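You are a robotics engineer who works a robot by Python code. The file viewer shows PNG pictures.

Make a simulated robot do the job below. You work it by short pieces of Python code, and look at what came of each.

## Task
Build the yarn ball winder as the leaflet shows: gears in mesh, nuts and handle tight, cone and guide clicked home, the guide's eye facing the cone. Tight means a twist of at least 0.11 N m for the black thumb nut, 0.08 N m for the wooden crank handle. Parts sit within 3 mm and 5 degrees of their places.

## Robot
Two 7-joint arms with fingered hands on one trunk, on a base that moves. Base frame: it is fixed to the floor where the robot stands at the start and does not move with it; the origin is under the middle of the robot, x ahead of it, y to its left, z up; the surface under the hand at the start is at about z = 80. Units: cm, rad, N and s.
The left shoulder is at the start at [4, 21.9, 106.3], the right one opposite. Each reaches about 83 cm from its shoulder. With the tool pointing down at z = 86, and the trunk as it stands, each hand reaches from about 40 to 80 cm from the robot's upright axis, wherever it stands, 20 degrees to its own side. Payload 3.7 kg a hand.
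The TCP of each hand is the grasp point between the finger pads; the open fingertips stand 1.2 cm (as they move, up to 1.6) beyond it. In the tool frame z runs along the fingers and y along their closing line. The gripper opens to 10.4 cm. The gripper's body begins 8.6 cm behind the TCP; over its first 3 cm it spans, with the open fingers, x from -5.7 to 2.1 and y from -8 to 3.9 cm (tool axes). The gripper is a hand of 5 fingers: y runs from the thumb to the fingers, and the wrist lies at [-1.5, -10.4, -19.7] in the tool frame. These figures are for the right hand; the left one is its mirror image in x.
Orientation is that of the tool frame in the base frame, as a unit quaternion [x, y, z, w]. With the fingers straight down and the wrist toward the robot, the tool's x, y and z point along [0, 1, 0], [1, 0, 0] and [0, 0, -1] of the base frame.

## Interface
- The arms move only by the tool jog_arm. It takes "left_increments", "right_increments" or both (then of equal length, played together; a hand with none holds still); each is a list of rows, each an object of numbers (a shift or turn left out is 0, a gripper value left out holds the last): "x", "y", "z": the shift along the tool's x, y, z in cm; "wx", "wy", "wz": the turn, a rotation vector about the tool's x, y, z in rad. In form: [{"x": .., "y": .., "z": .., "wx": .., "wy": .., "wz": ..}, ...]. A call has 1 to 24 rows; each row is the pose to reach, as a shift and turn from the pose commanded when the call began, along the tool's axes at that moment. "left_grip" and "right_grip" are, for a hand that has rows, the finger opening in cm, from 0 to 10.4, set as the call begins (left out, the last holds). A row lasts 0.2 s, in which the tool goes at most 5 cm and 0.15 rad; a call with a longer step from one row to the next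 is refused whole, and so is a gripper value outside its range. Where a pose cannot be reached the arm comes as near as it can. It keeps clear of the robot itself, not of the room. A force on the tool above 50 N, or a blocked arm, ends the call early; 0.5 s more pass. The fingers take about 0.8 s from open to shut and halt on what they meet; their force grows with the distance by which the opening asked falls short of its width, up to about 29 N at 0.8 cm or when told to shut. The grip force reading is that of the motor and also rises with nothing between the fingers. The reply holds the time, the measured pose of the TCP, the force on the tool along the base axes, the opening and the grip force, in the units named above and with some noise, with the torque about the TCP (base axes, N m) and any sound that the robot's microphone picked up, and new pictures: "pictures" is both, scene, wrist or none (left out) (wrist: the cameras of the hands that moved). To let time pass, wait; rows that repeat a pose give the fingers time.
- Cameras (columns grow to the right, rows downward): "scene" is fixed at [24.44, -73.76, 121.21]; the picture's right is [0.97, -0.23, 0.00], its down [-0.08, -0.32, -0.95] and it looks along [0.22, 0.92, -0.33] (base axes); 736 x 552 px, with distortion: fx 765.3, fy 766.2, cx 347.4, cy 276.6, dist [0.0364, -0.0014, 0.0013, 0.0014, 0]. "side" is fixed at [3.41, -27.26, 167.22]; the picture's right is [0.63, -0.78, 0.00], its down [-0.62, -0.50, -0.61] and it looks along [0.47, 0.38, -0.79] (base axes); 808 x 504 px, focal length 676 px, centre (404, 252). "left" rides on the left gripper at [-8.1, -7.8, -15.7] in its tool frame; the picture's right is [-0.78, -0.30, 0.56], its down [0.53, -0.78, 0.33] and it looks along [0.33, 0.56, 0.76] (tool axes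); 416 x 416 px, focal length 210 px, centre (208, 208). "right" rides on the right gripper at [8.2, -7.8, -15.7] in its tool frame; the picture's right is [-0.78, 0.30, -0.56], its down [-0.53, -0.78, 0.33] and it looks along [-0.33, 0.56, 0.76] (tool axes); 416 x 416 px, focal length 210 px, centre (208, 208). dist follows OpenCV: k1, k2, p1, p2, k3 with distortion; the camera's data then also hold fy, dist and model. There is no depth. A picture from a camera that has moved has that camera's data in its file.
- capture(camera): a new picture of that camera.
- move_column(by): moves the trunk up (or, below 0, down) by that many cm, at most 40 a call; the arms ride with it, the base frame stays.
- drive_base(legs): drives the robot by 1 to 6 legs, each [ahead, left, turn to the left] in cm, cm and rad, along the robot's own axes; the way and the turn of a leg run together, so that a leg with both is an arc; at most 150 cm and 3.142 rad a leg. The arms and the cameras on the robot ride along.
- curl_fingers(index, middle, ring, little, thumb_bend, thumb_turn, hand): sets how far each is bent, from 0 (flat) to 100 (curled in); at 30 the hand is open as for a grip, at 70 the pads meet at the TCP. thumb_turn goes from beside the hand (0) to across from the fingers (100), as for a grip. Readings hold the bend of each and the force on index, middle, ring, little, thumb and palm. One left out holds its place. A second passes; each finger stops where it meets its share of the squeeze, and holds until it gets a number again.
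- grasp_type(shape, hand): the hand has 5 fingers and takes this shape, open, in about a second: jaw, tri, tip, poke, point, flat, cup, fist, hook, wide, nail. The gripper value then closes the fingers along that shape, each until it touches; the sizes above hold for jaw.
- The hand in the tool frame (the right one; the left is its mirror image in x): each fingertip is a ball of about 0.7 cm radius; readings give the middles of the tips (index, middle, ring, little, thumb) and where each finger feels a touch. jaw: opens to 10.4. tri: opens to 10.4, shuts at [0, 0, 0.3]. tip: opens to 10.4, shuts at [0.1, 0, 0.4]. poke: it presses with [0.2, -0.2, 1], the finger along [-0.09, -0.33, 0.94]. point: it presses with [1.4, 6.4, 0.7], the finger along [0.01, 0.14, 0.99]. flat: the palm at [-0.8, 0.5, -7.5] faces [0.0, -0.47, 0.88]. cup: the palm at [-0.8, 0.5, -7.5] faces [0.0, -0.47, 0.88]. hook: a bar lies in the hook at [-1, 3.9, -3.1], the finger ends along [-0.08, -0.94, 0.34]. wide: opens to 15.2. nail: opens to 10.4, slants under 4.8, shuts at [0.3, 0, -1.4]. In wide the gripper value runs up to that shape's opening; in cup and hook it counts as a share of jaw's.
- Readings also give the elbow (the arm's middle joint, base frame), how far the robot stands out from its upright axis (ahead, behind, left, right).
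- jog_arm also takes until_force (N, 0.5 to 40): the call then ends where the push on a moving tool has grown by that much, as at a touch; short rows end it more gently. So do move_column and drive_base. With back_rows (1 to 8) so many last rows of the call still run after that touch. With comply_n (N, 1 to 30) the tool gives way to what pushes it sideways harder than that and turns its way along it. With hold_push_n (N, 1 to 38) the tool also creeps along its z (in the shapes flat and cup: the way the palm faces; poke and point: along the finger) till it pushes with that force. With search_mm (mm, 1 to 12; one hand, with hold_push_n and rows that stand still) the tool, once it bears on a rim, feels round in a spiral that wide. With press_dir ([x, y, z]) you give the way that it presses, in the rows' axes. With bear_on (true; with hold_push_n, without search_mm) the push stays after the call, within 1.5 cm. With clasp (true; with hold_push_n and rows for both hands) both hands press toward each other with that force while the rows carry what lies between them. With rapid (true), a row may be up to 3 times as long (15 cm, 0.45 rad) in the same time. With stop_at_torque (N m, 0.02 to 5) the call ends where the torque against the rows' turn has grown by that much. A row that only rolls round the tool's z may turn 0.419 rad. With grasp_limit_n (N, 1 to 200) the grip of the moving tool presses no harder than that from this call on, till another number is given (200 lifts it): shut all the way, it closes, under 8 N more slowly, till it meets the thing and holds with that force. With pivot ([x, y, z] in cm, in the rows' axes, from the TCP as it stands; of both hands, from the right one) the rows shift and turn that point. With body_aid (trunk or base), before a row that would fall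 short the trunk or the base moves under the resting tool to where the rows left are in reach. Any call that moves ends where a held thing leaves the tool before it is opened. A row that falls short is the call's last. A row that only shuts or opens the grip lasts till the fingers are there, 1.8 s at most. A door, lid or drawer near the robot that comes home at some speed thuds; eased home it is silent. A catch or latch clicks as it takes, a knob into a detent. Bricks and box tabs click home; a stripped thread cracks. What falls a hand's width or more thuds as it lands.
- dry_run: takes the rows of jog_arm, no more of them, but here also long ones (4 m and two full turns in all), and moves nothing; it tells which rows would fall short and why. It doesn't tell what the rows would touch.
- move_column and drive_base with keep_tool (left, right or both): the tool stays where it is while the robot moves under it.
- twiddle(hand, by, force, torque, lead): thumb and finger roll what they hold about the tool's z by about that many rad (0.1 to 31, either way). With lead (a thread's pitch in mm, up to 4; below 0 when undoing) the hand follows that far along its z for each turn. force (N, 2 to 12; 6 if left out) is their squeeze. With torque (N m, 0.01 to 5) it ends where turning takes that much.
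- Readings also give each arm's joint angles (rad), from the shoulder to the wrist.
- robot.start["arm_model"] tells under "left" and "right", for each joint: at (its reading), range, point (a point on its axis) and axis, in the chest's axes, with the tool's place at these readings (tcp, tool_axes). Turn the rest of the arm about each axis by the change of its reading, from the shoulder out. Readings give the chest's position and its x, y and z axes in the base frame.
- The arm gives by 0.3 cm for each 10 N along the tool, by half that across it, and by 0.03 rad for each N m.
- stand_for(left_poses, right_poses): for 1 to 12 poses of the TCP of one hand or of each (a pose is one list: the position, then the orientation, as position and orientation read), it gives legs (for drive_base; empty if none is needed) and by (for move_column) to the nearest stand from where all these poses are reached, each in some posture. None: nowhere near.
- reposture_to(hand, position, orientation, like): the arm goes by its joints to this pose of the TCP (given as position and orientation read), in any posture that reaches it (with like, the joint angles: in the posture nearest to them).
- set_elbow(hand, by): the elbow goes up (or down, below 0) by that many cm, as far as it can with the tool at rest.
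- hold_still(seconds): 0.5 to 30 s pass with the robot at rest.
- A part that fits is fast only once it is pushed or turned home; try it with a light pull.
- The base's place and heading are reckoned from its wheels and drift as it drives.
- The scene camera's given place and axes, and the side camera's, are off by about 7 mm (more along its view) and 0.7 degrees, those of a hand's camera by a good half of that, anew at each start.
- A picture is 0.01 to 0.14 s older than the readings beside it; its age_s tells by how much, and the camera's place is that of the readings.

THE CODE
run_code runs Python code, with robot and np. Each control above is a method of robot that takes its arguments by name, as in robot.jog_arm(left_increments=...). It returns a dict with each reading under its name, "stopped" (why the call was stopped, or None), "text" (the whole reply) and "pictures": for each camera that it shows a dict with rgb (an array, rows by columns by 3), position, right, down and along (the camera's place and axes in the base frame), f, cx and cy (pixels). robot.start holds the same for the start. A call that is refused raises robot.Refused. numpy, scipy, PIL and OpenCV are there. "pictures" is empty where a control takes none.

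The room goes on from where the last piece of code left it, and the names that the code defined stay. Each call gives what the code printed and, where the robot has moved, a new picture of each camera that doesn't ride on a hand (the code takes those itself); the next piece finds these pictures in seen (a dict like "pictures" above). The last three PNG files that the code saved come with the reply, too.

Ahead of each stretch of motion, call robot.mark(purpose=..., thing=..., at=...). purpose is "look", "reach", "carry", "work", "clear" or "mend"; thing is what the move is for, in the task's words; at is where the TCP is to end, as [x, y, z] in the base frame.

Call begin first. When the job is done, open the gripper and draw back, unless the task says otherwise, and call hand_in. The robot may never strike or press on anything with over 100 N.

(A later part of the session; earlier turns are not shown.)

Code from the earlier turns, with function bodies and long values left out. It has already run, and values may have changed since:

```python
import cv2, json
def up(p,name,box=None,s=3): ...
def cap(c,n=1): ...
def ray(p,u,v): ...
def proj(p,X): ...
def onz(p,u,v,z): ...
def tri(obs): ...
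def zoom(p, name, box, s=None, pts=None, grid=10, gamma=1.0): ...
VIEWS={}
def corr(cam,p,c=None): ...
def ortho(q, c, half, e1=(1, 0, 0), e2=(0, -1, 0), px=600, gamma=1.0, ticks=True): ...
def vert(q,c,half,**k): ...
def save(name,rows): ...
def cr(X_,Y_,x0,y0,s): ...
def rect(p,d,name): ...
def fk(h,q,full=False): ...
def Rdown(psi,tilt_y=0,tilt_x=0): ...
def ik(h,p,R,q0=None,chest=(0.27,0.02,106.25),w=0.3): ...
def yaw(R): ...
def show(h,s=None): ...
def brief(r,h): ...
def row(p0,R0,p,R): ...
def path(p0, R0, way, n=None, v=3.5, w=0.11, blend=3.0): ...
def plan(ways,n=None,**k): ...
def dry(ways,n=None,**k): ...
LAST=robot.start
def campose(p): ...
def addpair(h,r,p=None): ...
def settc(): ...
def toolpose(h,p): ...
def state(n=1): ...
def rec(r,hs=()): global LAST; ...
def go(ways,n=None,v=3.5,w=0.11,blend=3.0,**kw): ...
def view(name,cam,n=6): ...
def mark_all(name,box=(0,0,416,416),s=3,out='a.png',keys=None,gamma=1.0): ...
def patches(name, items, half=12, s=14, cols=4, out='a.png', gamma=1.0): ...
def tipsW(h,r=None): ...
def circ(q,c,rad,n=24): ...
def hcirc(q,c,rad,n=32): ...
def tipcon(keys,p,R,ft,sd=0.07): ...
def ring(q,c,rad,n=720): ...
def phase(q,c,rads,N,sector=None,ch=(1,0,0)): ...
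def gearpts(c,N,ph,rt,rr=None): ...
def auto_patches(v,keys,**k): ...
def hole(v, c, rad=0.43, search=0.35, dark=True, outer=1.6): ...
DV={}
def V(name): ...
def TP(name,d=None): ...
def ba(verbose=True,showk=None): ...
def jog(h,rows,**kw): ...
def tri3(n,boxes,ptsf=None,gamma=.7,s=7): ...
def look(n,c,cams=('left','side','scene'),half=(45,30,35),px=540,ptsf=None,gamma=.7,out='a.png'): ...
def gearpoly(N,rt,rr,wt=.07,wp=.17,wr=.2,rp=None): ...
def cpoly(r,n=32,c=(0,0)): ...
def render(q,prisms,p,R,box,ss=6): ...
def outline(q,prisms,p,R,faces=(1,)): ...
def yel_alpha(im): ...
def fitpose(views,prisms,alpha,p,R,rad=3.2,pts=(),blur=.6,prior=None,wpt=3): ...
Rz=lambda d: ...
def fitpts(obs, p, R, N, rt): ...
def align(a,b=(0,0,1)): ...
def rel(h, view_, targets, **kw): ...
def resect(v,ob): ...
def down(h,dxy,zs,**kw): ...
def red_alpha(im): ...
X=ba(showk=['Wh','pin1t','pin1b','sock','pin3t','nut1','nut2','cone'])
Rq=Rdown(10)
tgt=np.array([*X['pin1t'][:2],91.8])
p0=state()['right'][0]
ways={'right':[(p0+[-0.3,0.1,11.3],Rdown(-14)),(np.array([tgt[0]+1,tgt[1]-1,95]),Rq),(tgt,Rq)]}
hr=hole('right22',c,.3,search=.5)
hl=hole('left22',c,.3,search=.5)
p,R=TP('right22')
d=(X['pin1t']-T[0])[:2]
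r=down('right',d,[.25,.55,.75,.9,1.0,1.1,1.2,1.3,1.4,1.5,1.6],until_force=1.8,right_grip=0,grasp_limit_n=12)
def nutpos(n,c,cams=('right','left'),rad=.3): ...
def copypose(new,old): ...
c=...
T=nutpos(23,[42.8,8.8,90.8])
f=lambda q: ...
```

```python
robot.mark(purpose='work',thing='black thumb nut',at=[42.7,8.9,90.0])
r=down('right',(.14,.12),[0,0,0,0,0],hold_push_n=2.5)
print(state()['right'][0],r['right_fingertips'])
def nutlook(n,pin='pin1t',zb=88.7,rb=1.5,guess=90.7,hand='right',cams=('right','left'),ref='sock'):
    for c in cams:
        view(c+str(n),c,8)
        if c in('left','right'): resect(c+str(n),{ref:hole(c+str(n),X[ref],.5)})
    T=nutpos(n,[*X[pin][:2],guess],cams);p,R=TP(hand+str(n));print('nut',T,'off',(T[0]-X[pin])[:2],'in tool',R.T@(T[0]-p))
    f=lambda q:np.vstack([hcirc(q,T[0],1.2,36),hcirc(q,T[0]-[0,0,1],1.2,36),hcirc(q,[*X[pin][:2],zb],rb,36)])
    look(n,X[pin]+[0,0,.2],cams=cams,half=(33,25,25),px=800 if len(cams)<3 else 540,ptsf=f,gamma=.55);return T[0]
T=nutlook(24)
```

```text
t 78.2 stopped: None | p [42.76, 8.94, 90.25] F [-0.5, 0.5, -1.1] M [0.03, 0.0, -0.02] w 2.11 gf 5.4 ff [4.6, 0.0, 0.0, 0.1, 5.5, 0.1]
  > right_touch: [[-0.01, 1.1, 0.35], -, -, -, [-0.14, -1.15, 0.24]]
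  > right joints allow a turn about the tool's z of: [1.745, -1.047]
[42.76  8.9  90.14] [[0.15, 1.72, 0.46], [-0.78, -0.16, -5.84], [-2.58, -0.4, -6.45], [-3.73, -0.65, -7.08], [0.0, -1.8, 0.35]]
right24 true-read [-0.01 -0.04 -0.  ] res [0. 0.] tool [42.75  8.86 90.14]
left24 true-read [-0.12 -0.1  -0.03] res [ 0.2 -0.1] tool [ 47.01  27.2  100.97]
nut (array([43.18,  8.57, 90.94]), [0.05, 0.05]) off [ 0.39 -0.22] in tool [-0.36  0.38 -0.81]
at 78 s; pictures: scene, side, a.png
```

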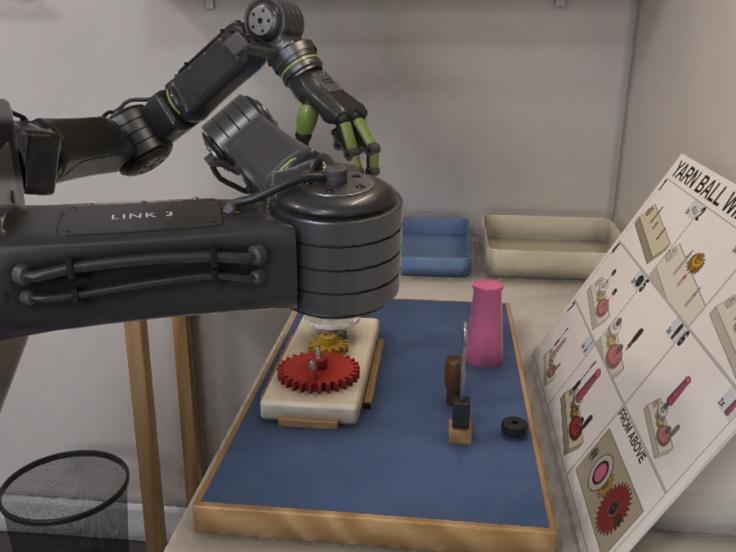

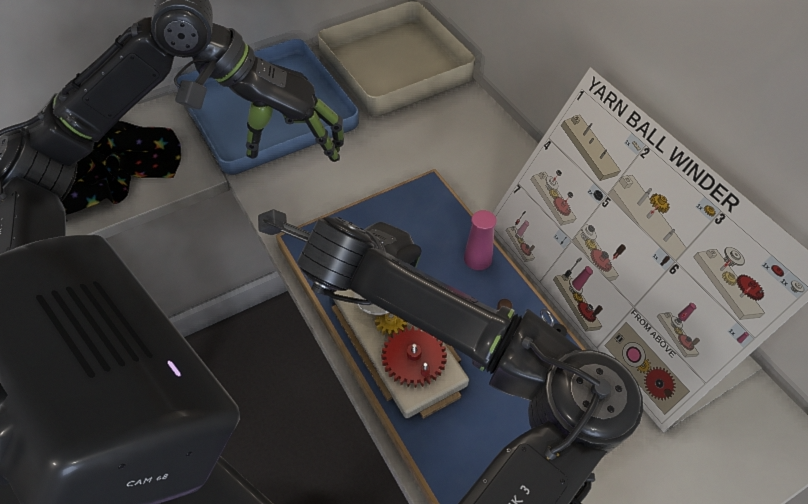

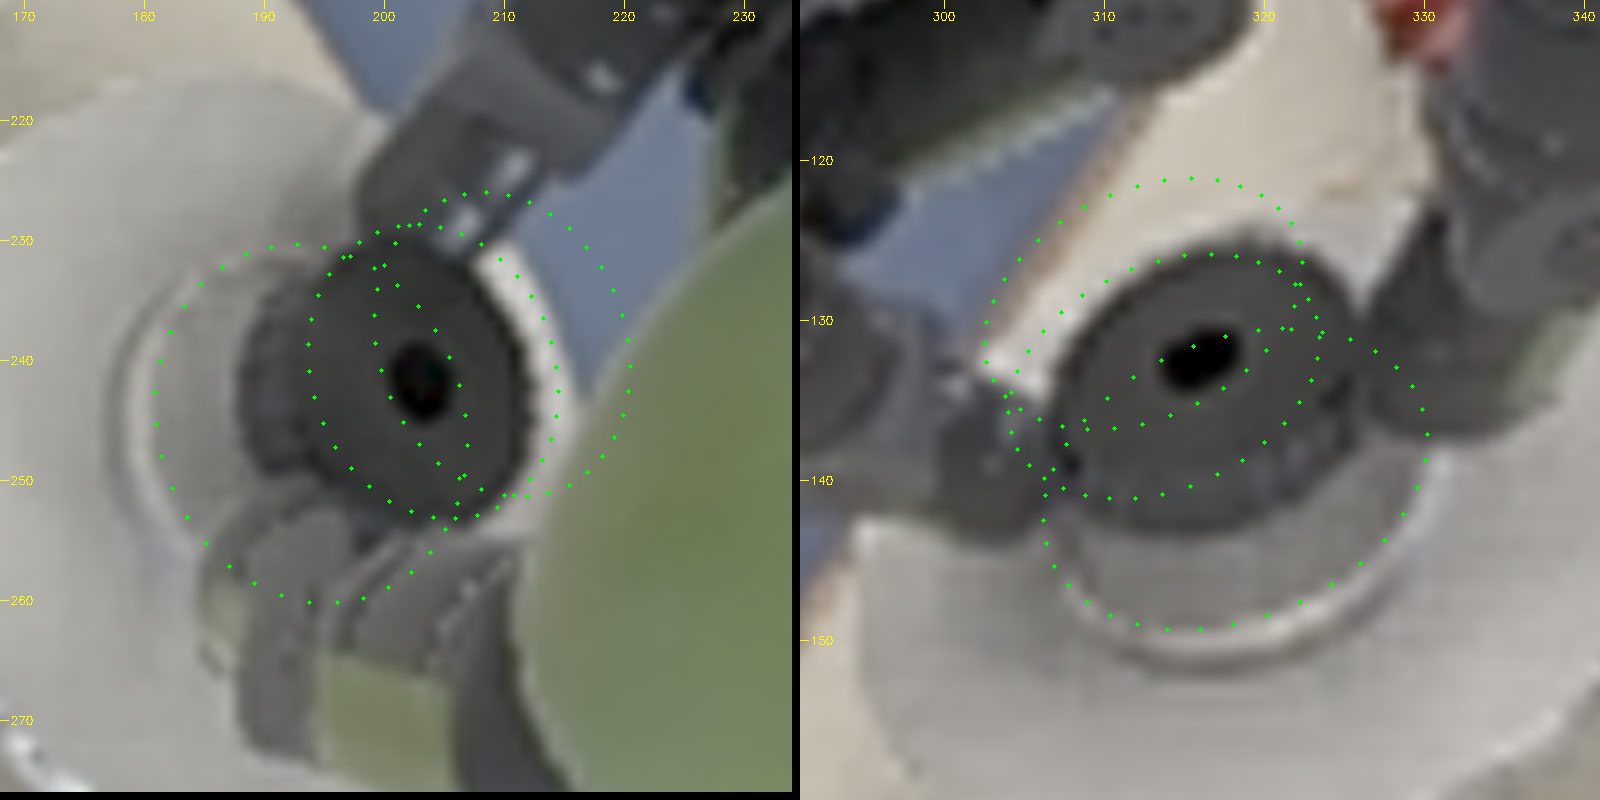

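```python
def holeD(v,c,rad=.3,search=.6,outer=2.0,cap_=60):
    q=dict(V(v));q['rgb']=np.minimum(q['rgb'],cap_).astype(np.uint8);half=rad*outer+search+.1;px=160;s=px/2/half
    o=ortho(q,c,half,px=px,ticks=False).astype(np.float32).mean(2);o=np.sqrt(o)
    k=int(rad*outer*s);yy,xx=np.mgrid[-k:k+1,-k:k+1];rr=np.hypot(xx,yy)/s
    a=(rr<rad).astype(np.float32);b=((rr>=rad)&(rr<rad*outer)).astype(np.float32);f=cv2.filter2D(o,-1,b/b.sum()-a/a.sum());m=int(search*s);c0=px//2
    sub=f[c0-m:c0+m+1,c0-m:c0+m+1];j,i=np.unravel_index(sub.argmax(),sub.shape)
    return tuple(np.round(proj(q,np.array(c,float)+[(i-m)/s,-(j-m)/s,0]),2).tolist())
def nutpos(n,c,cams=('right','left'),rad=.3):
    return tri([(V(k+str(n)),*holeD(k+str(n),c,rad)) for k in cams])
print(nutpos(24,[42.8,8.8,90.2]))
r=down('right',(0,0),[0,0,0,0],hold_push_n=2.5)
print(state()['right'][0],r['right_fingertips'])
T=nutlook(25,guess=90.1)
```

```text
(array([42.75,  8.78, 90.37]), [0.02, 0.02])
t 79.5 stopped: None | p [42.83, 8.95, 90.13] F [-0.2, 1.5, 2.8] M [0.0, -0.01, 0.04] w 1.92 gf 12.2 ff [10.1, 0.1, 0.0, 0.0, 9.3, 0.1]
  > right_touch: [[-0.16, 1.2, 0.44], -, -, -, [-0.09, -1.23, 0.22]]
  > right joints allow a turn about the tool's z of: [1.745, -1.047]
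[42.7   8.96 90.15] [[-0.02, 1.6, 0.39], [-0.78, -0.16, -5.84], [-2.58, -0.4, -6.45], [-3.73, -0.65, -7.08], [0.03, -1.65, 0.33]]
right25 true-read [-0.03 -0.03 -0.01] res [-0.   0.1] tool [42.67  8.93 90.14]
left25 true-read [-0.12 -0.1  -0.03] res [ 0.2 -0.1] tool [ 46.99  27.22 100.97]
nut (array([42.8 ,  8.7 , 90.27]), [0.01, 0.01]) off [ 0.01 -0.09] in tool [-0.25  0.09 -0.13]
at 79 s; pictures: scene, side, a.png
```

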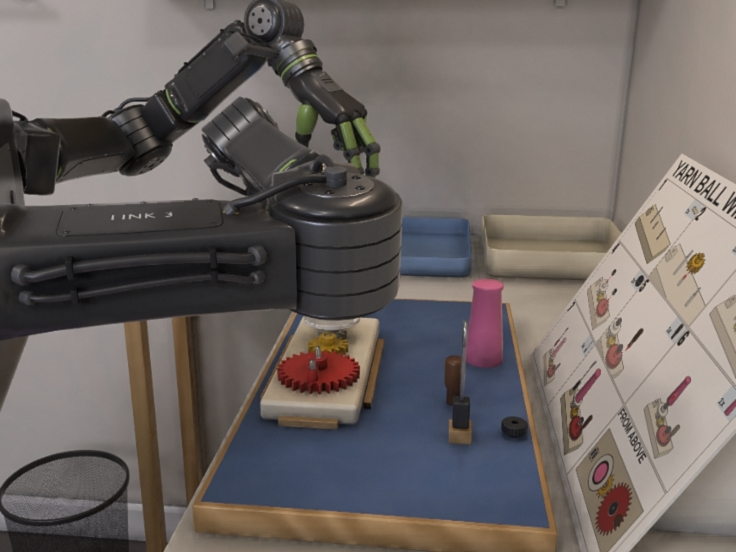

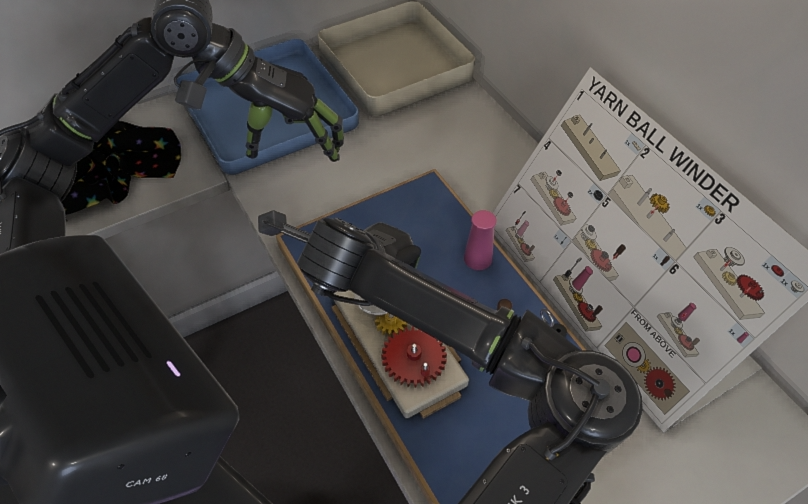

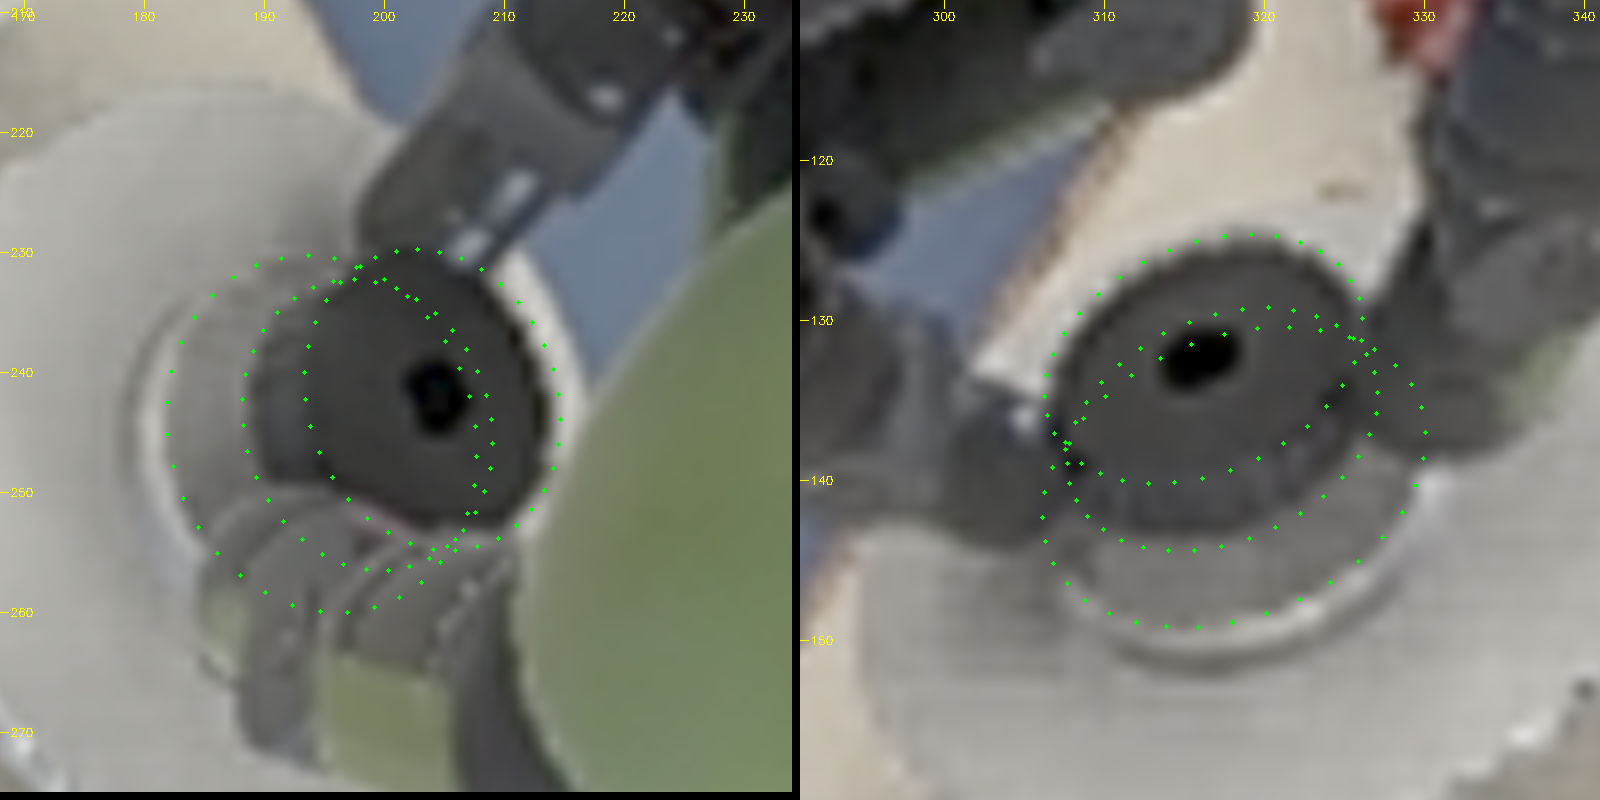

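```python
r=rec(robot.twiddle(hand='right',by=12.6,lead=1.0,torque=0.14),['right'])
print(state()['right'][0],r['right_fingertips'],yaw(state()['right'][1]))
T=nutlook(26,guess=90.1)
```

```text
t 115.5 stopped: None | p [42.75, 8.86, 89.83] F [-0.7, -0.2, 0.5] M [-0.01, 0.0, 0.01] w 2.74 gf 0.0 ff [0.0, 0.1, 0.0, 0.1, 0.0, 0.0]
  > fingers rolled: 12.584
  > strokes: 18
[42.78  8.92 89.83] [[0.59, 1.98, 0.44], [-0.83, -0.32, -5.04], [-2.49, -0.52, -5.89], [-3.75, -0.65, -6.44], [-0.63, -2.11, 0.32]] 10.213317092104186
right26 true-read [-0.12 -0.04 -0.06] res [-0.1  0.2] tool [42.66  8.87 89.77]
left26 true-read [-0.15 -0.13 -0.03] res [ 0.2 -0.1] tool [ 46.98  27.18 100.97]
nut (array([42.73,  8.83, 90.26]), [0.06, 0.06]) off [-0.06  0.03] in tool [-0.05  0.06 -0.5 ]
at 116 s; pictures: scene, side, a.png
```

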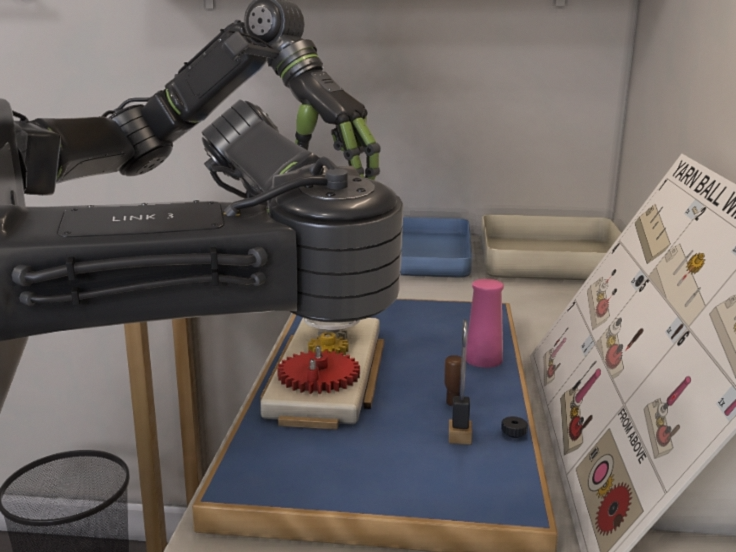

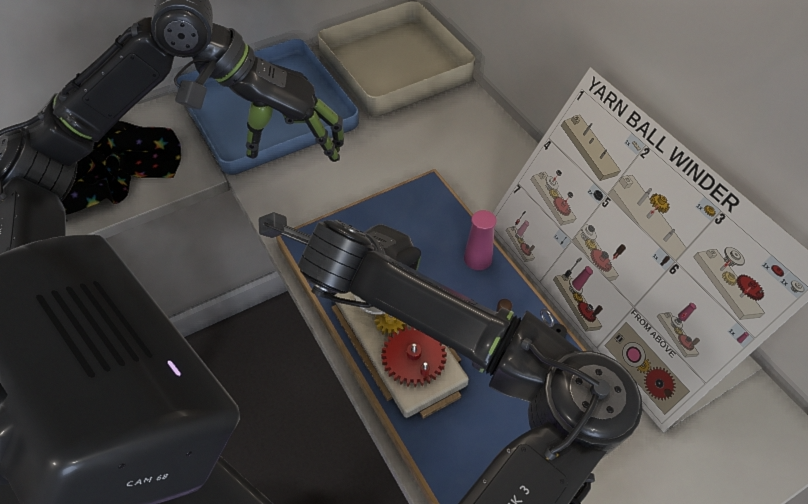

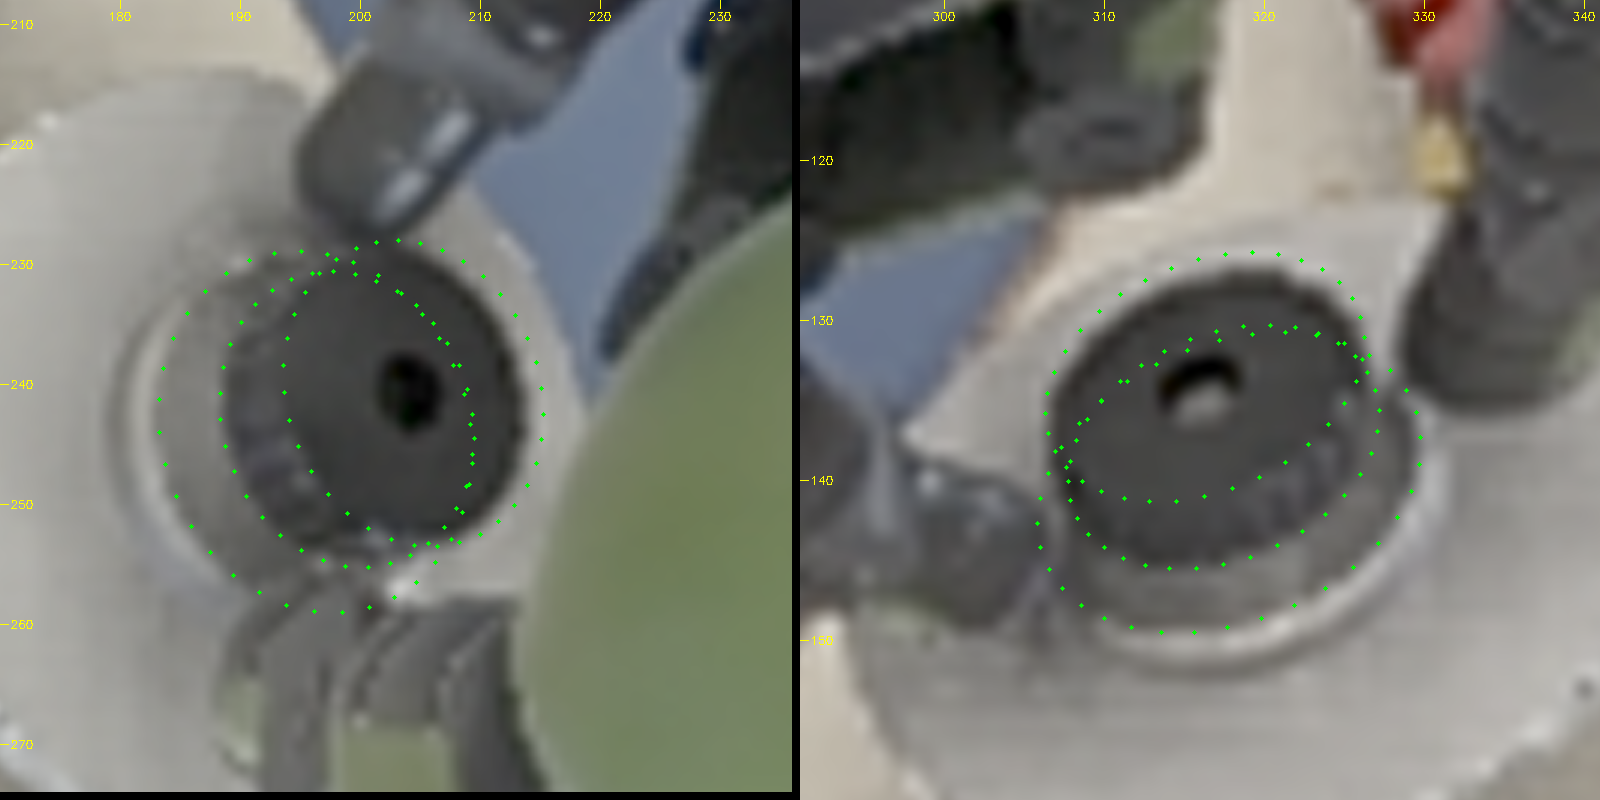

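```python
r=rec(robot.twiddle(hand='right',by=9.5,lead=0.3,torque=0.14),['right'])
print(state()['right'][0],r['right_fingertips'],yaw(state()['right'][1]))
T=nutlook(27,guess=90.0)
```

```text
t 186.3 stopped: the grip shut on nothing | p [44.35, 8.13, 89.7] F [2.7, -2.5, -0.7] M [0.02, -0.01, 0.01] w 0.01 gf 19.9 ff [0.0, 0.0, 0.0, 0.1, 0.1, 0.0]
  > fingers rolled: 8.674
  > strokes: 13
  > stopped: the grip shut on nothing
[44.26  8.24 89.73] [[0.19, 0.19, 0.34], [-0.9, -0.39, -4.98], [-2.49, -0.66, -5.76], [-3.59, -0.8, -6.39], [-0.39, -0.35, 0.22]] 33.76030897296747
right27 true-read [ 0.07 -0.18  0.03] res [0.2 0.1] tool [44.33  8.07 89.76]
left27 true-read [-0.12 -0.18 -0.  ] res [ 0.2 -0.2] tool [ 47.02  27.14 101.  ]
nut (array([42.72,  8.77, 90.2 ]), [0.07, 0.07]) off [-0.06 -0.03] in tool [ 1.47 -0.95 -0.46]
at 186 s; pictures: scene, side, a.png
```

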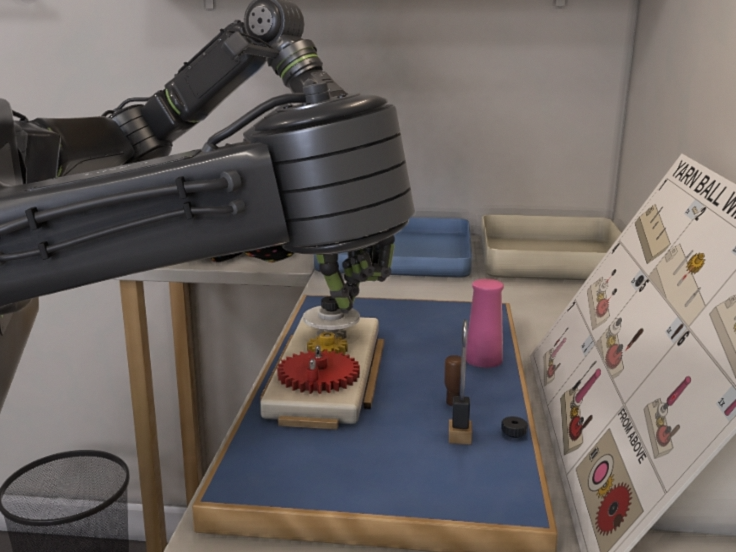

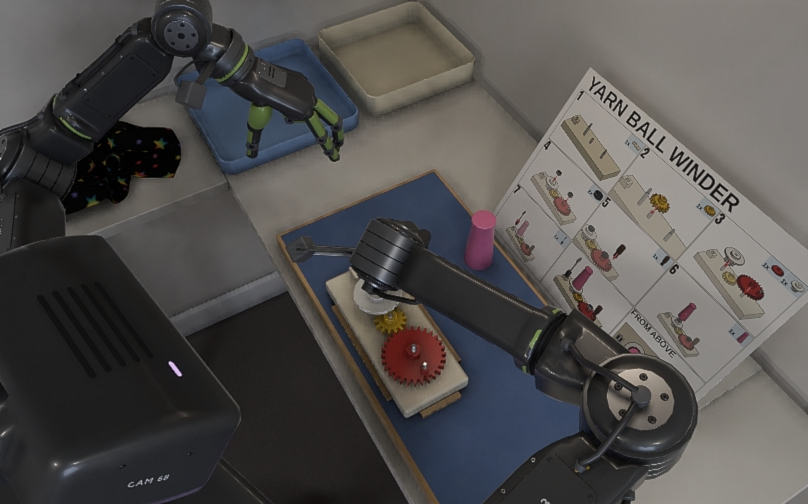

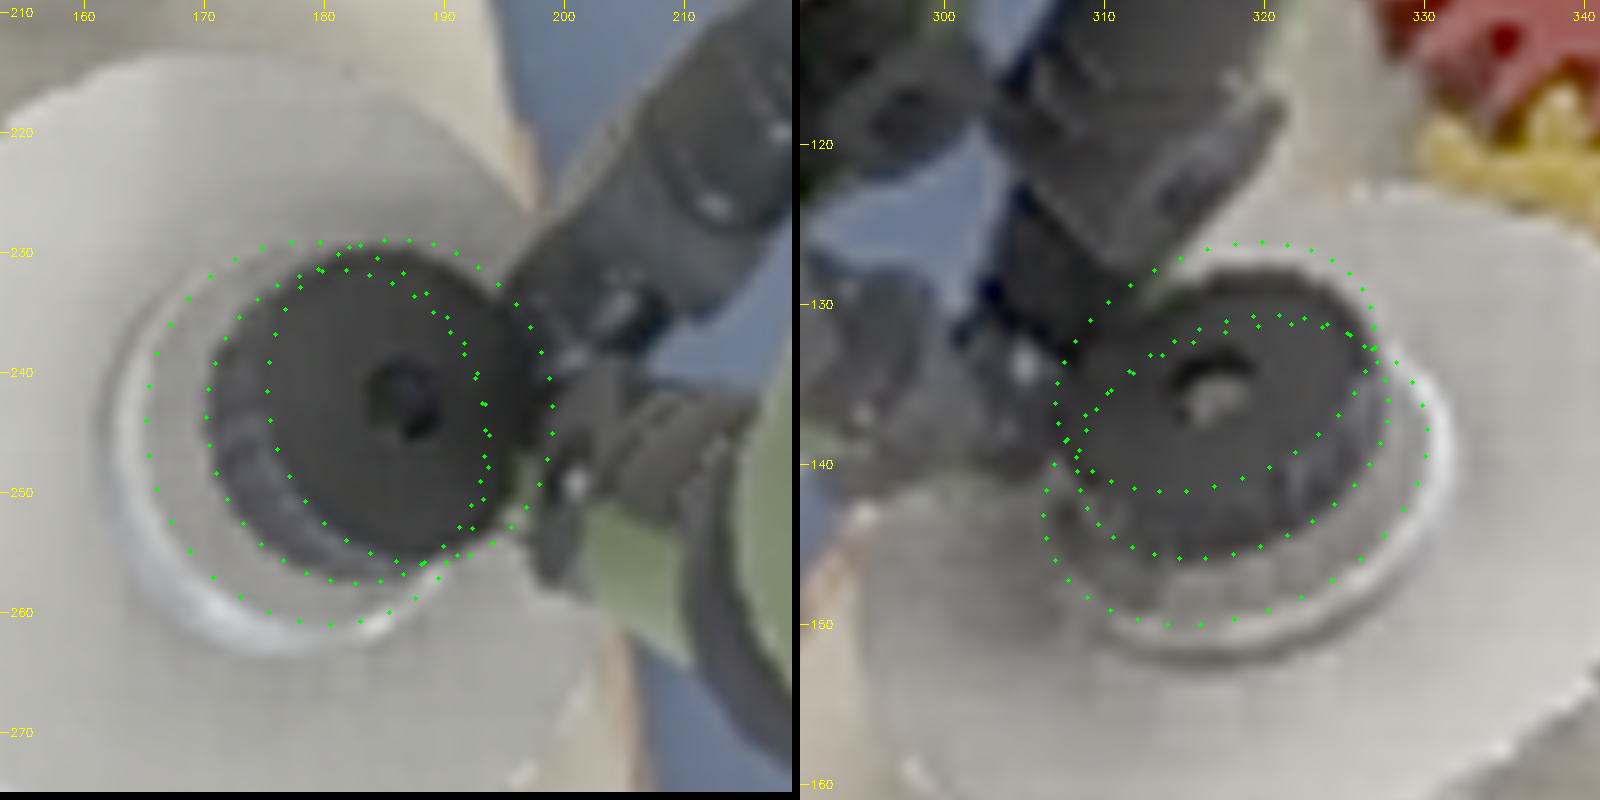

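```python
show('right');print(LAST['right_elbow'])
p0,R0=state()['right']
robot.mark(purpose='mend',thing='black thumb nut',at=[42.8,8.8,90.05])
r=go({'right':[(p0+[0.15,-0.15,0.6],R0),(p0+[-0.3,0.15,2.2],Rdown(30))]},n=3)
r=go({'right':[([42.79,8.8,91.7],Rdown(25))]},n=3,right_grip=3.6)
print(state()['right'][0],r['right_fingertips'])
for c in('left','right','side','scene'):view(c+'28',c,8)
for c in('left','right'):resect(c+'28',{'sock':hole(c+'28',X['sock'],.5)})
f=lambda q:np.vstack([hcirc(q,[*X['pin1t'][:2],z],r_,30) for z,r_ in((89.9,1.15),(88.7,1.5))])
look(28,X['pin1t']-[0,0,.3],cams=('right','left','scene'),half=(27,22,22),ptsf=f,gamma=.55)
look(28,X['pin1t']-[0,0,2],cams=('scene',),half=(45,),px=900,gamma=.7,out='b.png',ptsf=lambda q:proj(q,[[*X['pin1t'][:2],z] for z in np.arange(85,91,.5)]))
```

```text
right p [44.26  8.24 89.73] yaw 33.8 z-axis [ 0.   -0.02 -1.  ] F [ 2.7 -2.5 -0.7] M [ 0.02 -0.01  0.01] w 0.01 ff [0.  0.  0.  0.1 0.1 0. ] q [ 1.78  0.25 -1.68  1.85 -1.98  1.16 -2.  ] chest [  0.19   0.27 106.12]
[34.68, -28.07, 112.36]
t 187.4 stopped: None | p [43.9, 8.35, 91.87] F [-0.6, -0.2, -0.5] M [0.01, -0.02, -0.03] w 0.01 gf 11.9 ff [0.0, 0.0, 0.0, 0.0, 0.0, 0.0]
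  > right joints allow a turn about the tool's z of: [2.094, -0.698]
t 188.5 stopped: None | p [42.78, 8.83, 91.66] F [-0.2, -0.9, -0.3] M [-0.02, 0.0, 0.02] w 3.79 gf 0.1 ff [0.1, 0.0, 0.1, 0.0, 0.0, 0.0]
  > right joints allow a turn about the tool's z of: [1.92, -0.698]
[42.74  8.94 91.68] [[-0.06, 2.54, 0.43], [-0.86, -0.38, -4.79], [-2.41, -0.78, -5.56], [-3.68, -0.78, -6.22], [-0.11, -2.62, 0.11]]
left28 true-read [-0.1  -0.16  0.  ] res [ 0.2 -0.2] tool [ 47.03  27.15 101.  ]
right28 true-read [ 0.04 -0.1   0.03] res [0.1 0.1] tool [42.78  8.84 91.71]
at 189 s; pictures: scene, side, a.png, b.png
```

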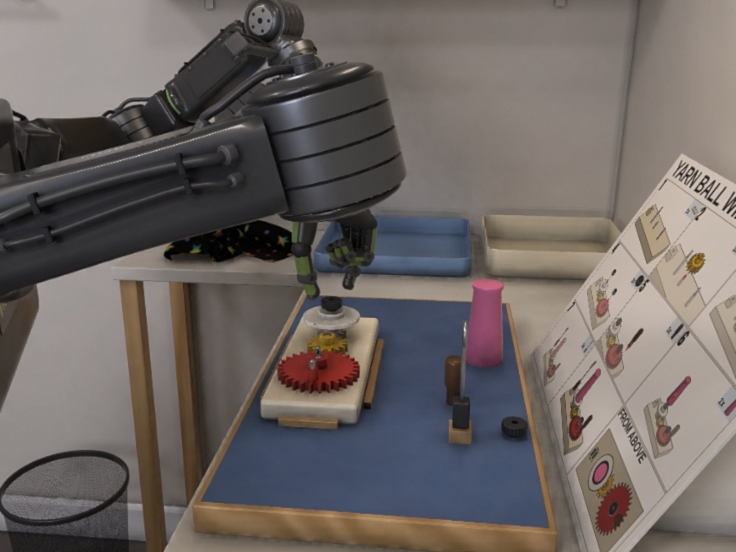

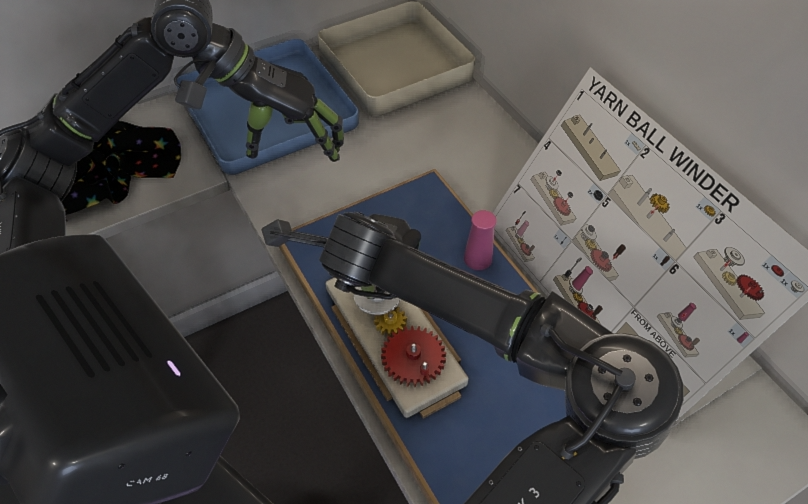

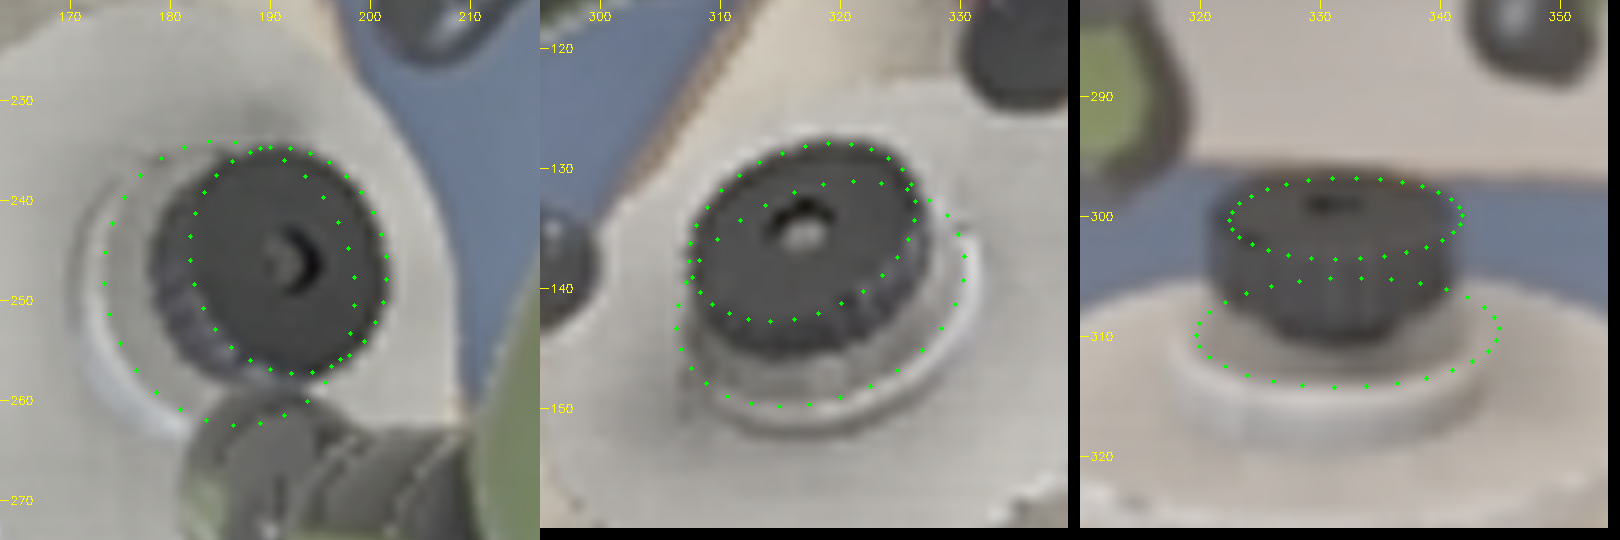

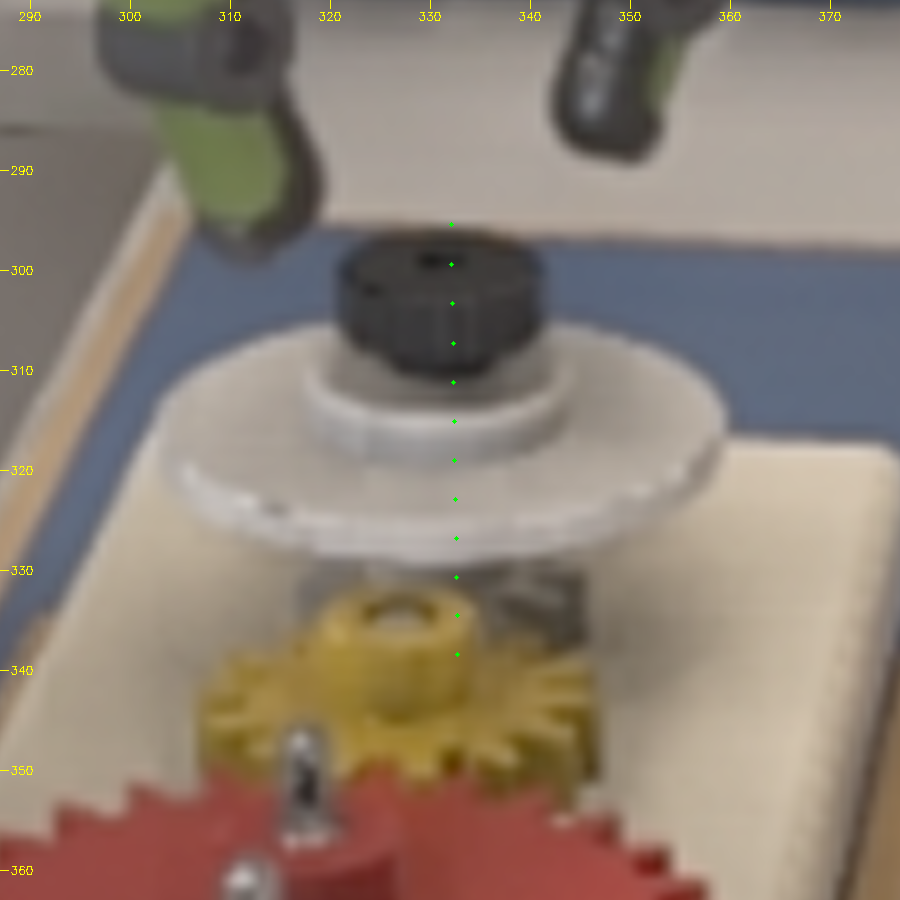

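```python
def shift(va,vb,box):
    a=VIEWS[va][1]['rgb'][box[1]:box[3],box[0]:box[2]].mean(2).astype(np.float32);b=VIEWS[vb][1]['rgb'][box[1]:box[3],box[0]:box[2]].mean(2).astype(np.float32)
    M=np.eye(2,3,dtype=np.float32);cc,M=cv2.findTransformECC(a,b,M,cv2.MOTION_TRANSLATION,(3,100,1e-5),None,3);return np.round(M[:,2],2),round(cc,3)
print('scene base front L',shift('scene0','scene28',(255,395,277,425)),'front R',shift('scene0','scene28',(340,396,362,428)),'nut2',shift('scene0','scene28',(497,410,530,443)))
print('side base NR',shift('side13','side28',(452,368,476,390)),'NL',shift('side13','side28',(398,403,418,422)),'FL',shift('side13','side28',(322,276,338,296)),'mat',shift('side13','side28',(505,275,540,296)))
print('scene pin3',shift('scene16','scene28',(311,343,324,358)),'yellow',shift('scene16','scene28',(318,331,336,340)))
```

```text
scene base front L (array([-0.57, -0.13], dtype=float32), 0.992) front R (array([-0.31, -0.6 ], dtype=float32), 0.979) nut2 (array([ 0.14, -0.1 ], dtype=float32), 0.987)
side base NR (array([-0.3,  0.2], dtype=float32), 0.86) NL (array([-0.5 , -0.23], dtype=float32), 0.979) FL (array([-2.02, -0.09], dtype=float32), 0.923) mat (array([ 1.09, 13.63], dtype=float32), 0.615)
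Traceback (most recent call last):
  File "code59", line 7, in <module>
    print('scene pin3',shift('scene16','scene28',(311,343,324,358)),'yellow',shift('scene16','scene28',(318,331,336,340)))
                                                                             ~~~~~^^^^^^^^^^^^^^^^^^^^^^^^^^^^^^^^^^^^^^^
  File "code59", line 4, in shift
    M=np.eye(2,3,dtype=np.float32);cc,M=cv2.findTransformECC(a,b,M,cv2.MOTION_TRANSLATION,(3,100,1e-5),None,3);return np.round(M[:,2],2),round(cc,3)
                                        ~~~~~~~~~~~~~~~~~~~~^^^^^^^^^^^^^^^^^^^^^^^^^^^^^^^^^^^^^^^^^^^^^^^^^^
cv2.error: OpenCV(4.12.0) /io/opencv/modules/video/src/ecc.cpp:589: error: (-7:Iterations do not converge) The algorithm stopped before its convergence. The correlation is going to be minimized. Images may be uncorrelated or non-overlapped in function 'findTransformECC'
at 189 s; pictures: none, as the robot has not moved
```

```python
p,R=TP('right28');goal=np.array([*X['pin1t'][:2],90.08])
r=rel('right','right28',path(p,R,[(goal,Rdown(25))],n=3))
view('right29','right',4);resect('right29',{'sock':hole('right29',X['sock'],.5)});p,R=TP('right29');print(R.T@(np.array([*X['pin1t'][:2],90.0])-p))
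r=jog('right',[dict(z=0)]*5,right_grip=0,grasp_limit_n=16)
print(r['right_fingertips']);print(r['text'])
for c in('right','scene'):view(c+'29',c,6)
look(29,X['pin1t']-[0,0,.3],cams=('right','scene'),half=(33,25),px=800,gamma=.55)
```

```text
t 189.5 stopped: None | p [42.96, 9.01, 89.93] F [-0.6, -0.5, -0.6] M [0.01, 0.01, 0.01] w 3.81 gf 0.1 ff [0.1, 0.0, 0.0, 0.0, 0.0, 0.1]
  > right joints allow a turn about the tool's z of: [1.92, -0.698]
right29 true-read [-0.08 -0.1  -0.05] res [-0.   0.2] tool [42.93  8.87 89.91]
[-0.01 -0.16 -0.09]
t 191.8 stopped: None | p [42.93, 9.02, 89.94] F [-2.0, 0.5, -0.3] M [0.0, 0.01, -0.03] w 1.79 gf 12.5 ff [10.7, 0.0, 0.0, 0.0, 11.9, 0.0]
  > right_touch: [[-0.06, 1.0, 0.45], -, -, -, [-0.13, -1.35, 0.34]]
  > right joints allow a turn about the tool's z of: [1.92, -0.698]
[[0.08, 1.41, 0.4], [-0.91, -0.34, -5.64], [-2.53, -0.56, -6.38], [-3.54, -0.6, -6.96], [0.08, -1.9, 0.32]]
time_s: 191.8
left_position: [47.01, 27.13, 101.0]
left_orientation: [0.939, 0.344, -0.001, 0.001]
left_contact_force: [-0.1, 0.4, 0.3]
left_mean force: [-0.02, -0.26, -0.02]
left_moment: [0.0, -0.03, -0.02]
left_grip_width: 9.59
left_gripper_force: 0.3
left_shape: tri
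left_bend: [32.0, 32.0, 95.0, 96.0, 34.0, 98.0]
left_finger forces: [0.1, 0.1, 0.0, 0.0, 0.0, 0.1]
left_fingertips: [[-0.9, 5.53, 0.43], [0.92, 5.57, 0.42], [2.5, -0.69, -5.47], [3.65, -0.82, -6.09], [0.01, -5.77, 0.16]]
left_joint angles: [1.347, 1.047, -0.761, 1.747, 1.688, -1.559, -0.176]
left_elbow: [21.0, 48.63, 103.73]
right_position: [42.93, 9.02, 89.94]
right_orientation: [0.536, 0.844, 0.001, 0.0]
right_contact_force: [-2.0, 0.5, -0.3]
right_mean force: [-0.46, 0.54, 0.28]
right_moment: [0.0, 0.01, -0.03]
right_grip_width: 1.79
right_gripper_force: 12.5
right_shape: tip
right_bend: [64.0, 99.0, 100.0, 100.0, 62.0, 100.0]
right_finger forces: [10.7, 0.0, 0.0, 0.0, 11.9, 0.0]
right_fingertips: [[0.08, 1.41, 0.4], [-0.91, -0.34, -5.64], [-2.53, -0.56, -6.38], [-3.54, -0.6, -6.96], [0.08, -1.9, 0.32]]
right_touch: [[-0.06, 1.0, 0.45], -, -, -, [-0.13, -1.35, 0.34]]
right_joint angles: [1.798, 0.199, -1.674, 1.89, -2.016, 1.264, -1.772]
right_elbow: [34.57, -26.1, 112.85]
right joints allow a turn about the tool's z of: [1.92, -0.698]
trunk travel left (down, up): [-29.9, 17.3]
robot x, y, heading: [0.05, 0.13, -0.006]
stands out: [53.2, 39.9, 56.5, 31.7]
chest position: [0.15, 0.17, 106.1]
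chest axes: [[1.0, 0.0, -0.0015], [0.0, 1.0, -0.0019], [0.0015, 0.0019, 1.0]]
at 192 s; pictures: scene, side, a.png
```

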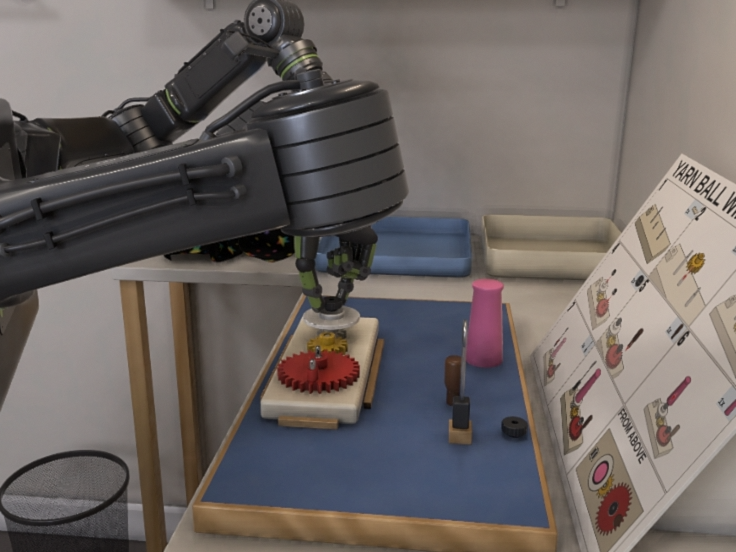

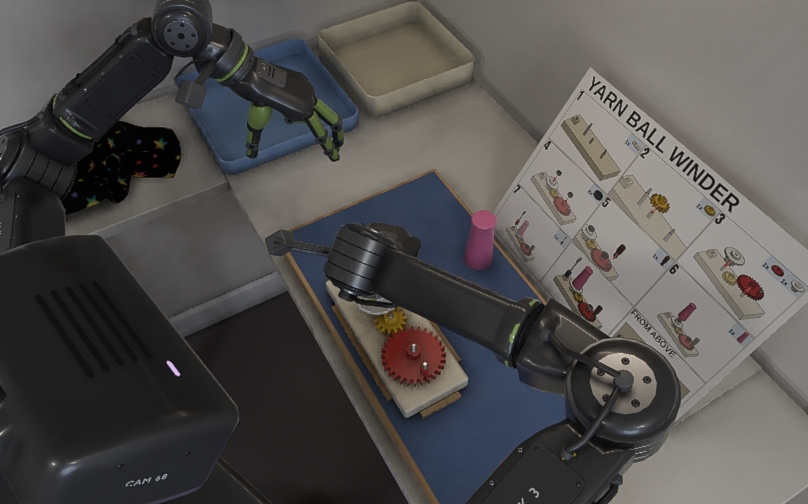

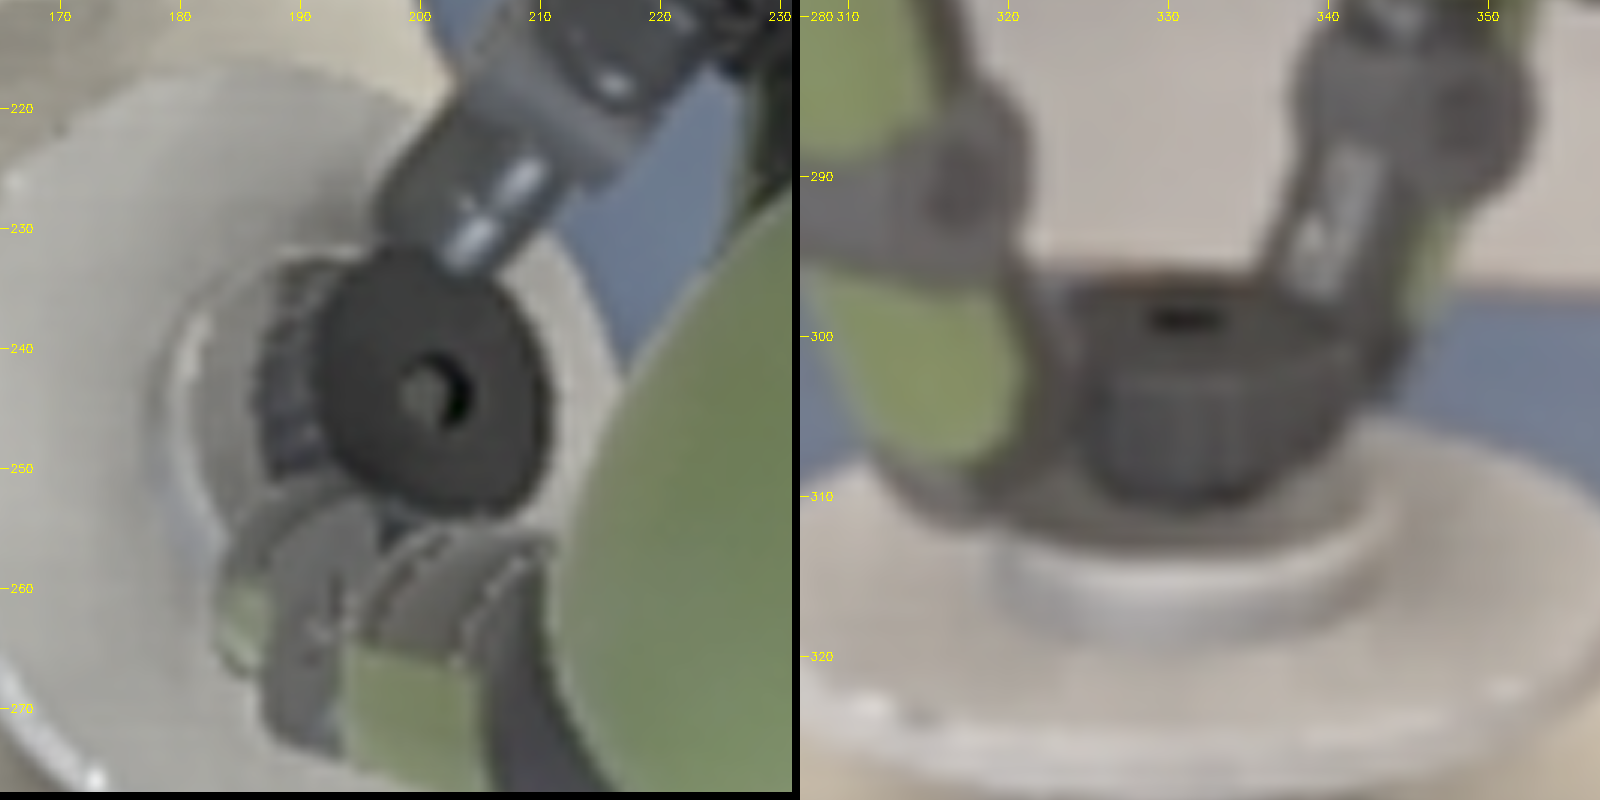

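```python
robot.mark(purpose='work',thing='black thumb nut',at=[42.9,8.9,90.0])
y0=yaw(state()['right'][1])
r=jog('right',[dict(wz=0.04*(i+1)) for i in range(20)],stop_at_torque=0.14,pivot=[-0.05,-0.18,0])
print(y0,yaw(state()['right'][1]),r['right_fingertips'])
for c in('right','scene'):view(c+'30',c,6)
look(30,X['pin1t']-[0,0,.3],cams=('right','scene'),half=(33,25),px=800,gamma=.55)
```

```text
t 197.1 stopped: None | p [43.06, 9.06, 90.13] F [8.6, 8.5, -0.6] M [0.02, -0.02, 0.06] w 0.06 gf 16.1 ff [7.0, 0.1, 0.1, 0.1, 7.7, 0.0]
  > right_touch: [[-0.1, 0.47, 0.43], -, -, -, [0.23, -0.02, 0.22]]
  > right joints allow a turn about the tool's z of: [1.222, -1.571]
25.247623232564752 -21.11492111864616 [[0.2, 0.78, 0.37], [-0.9, -0.37, -4.82], [-2.53, -0.68, -5.54], [-3.59, -0.83, -6.22], [0.75, 0.12, 0.0]]
at 197 s; pictures: scene, side, a.png
```

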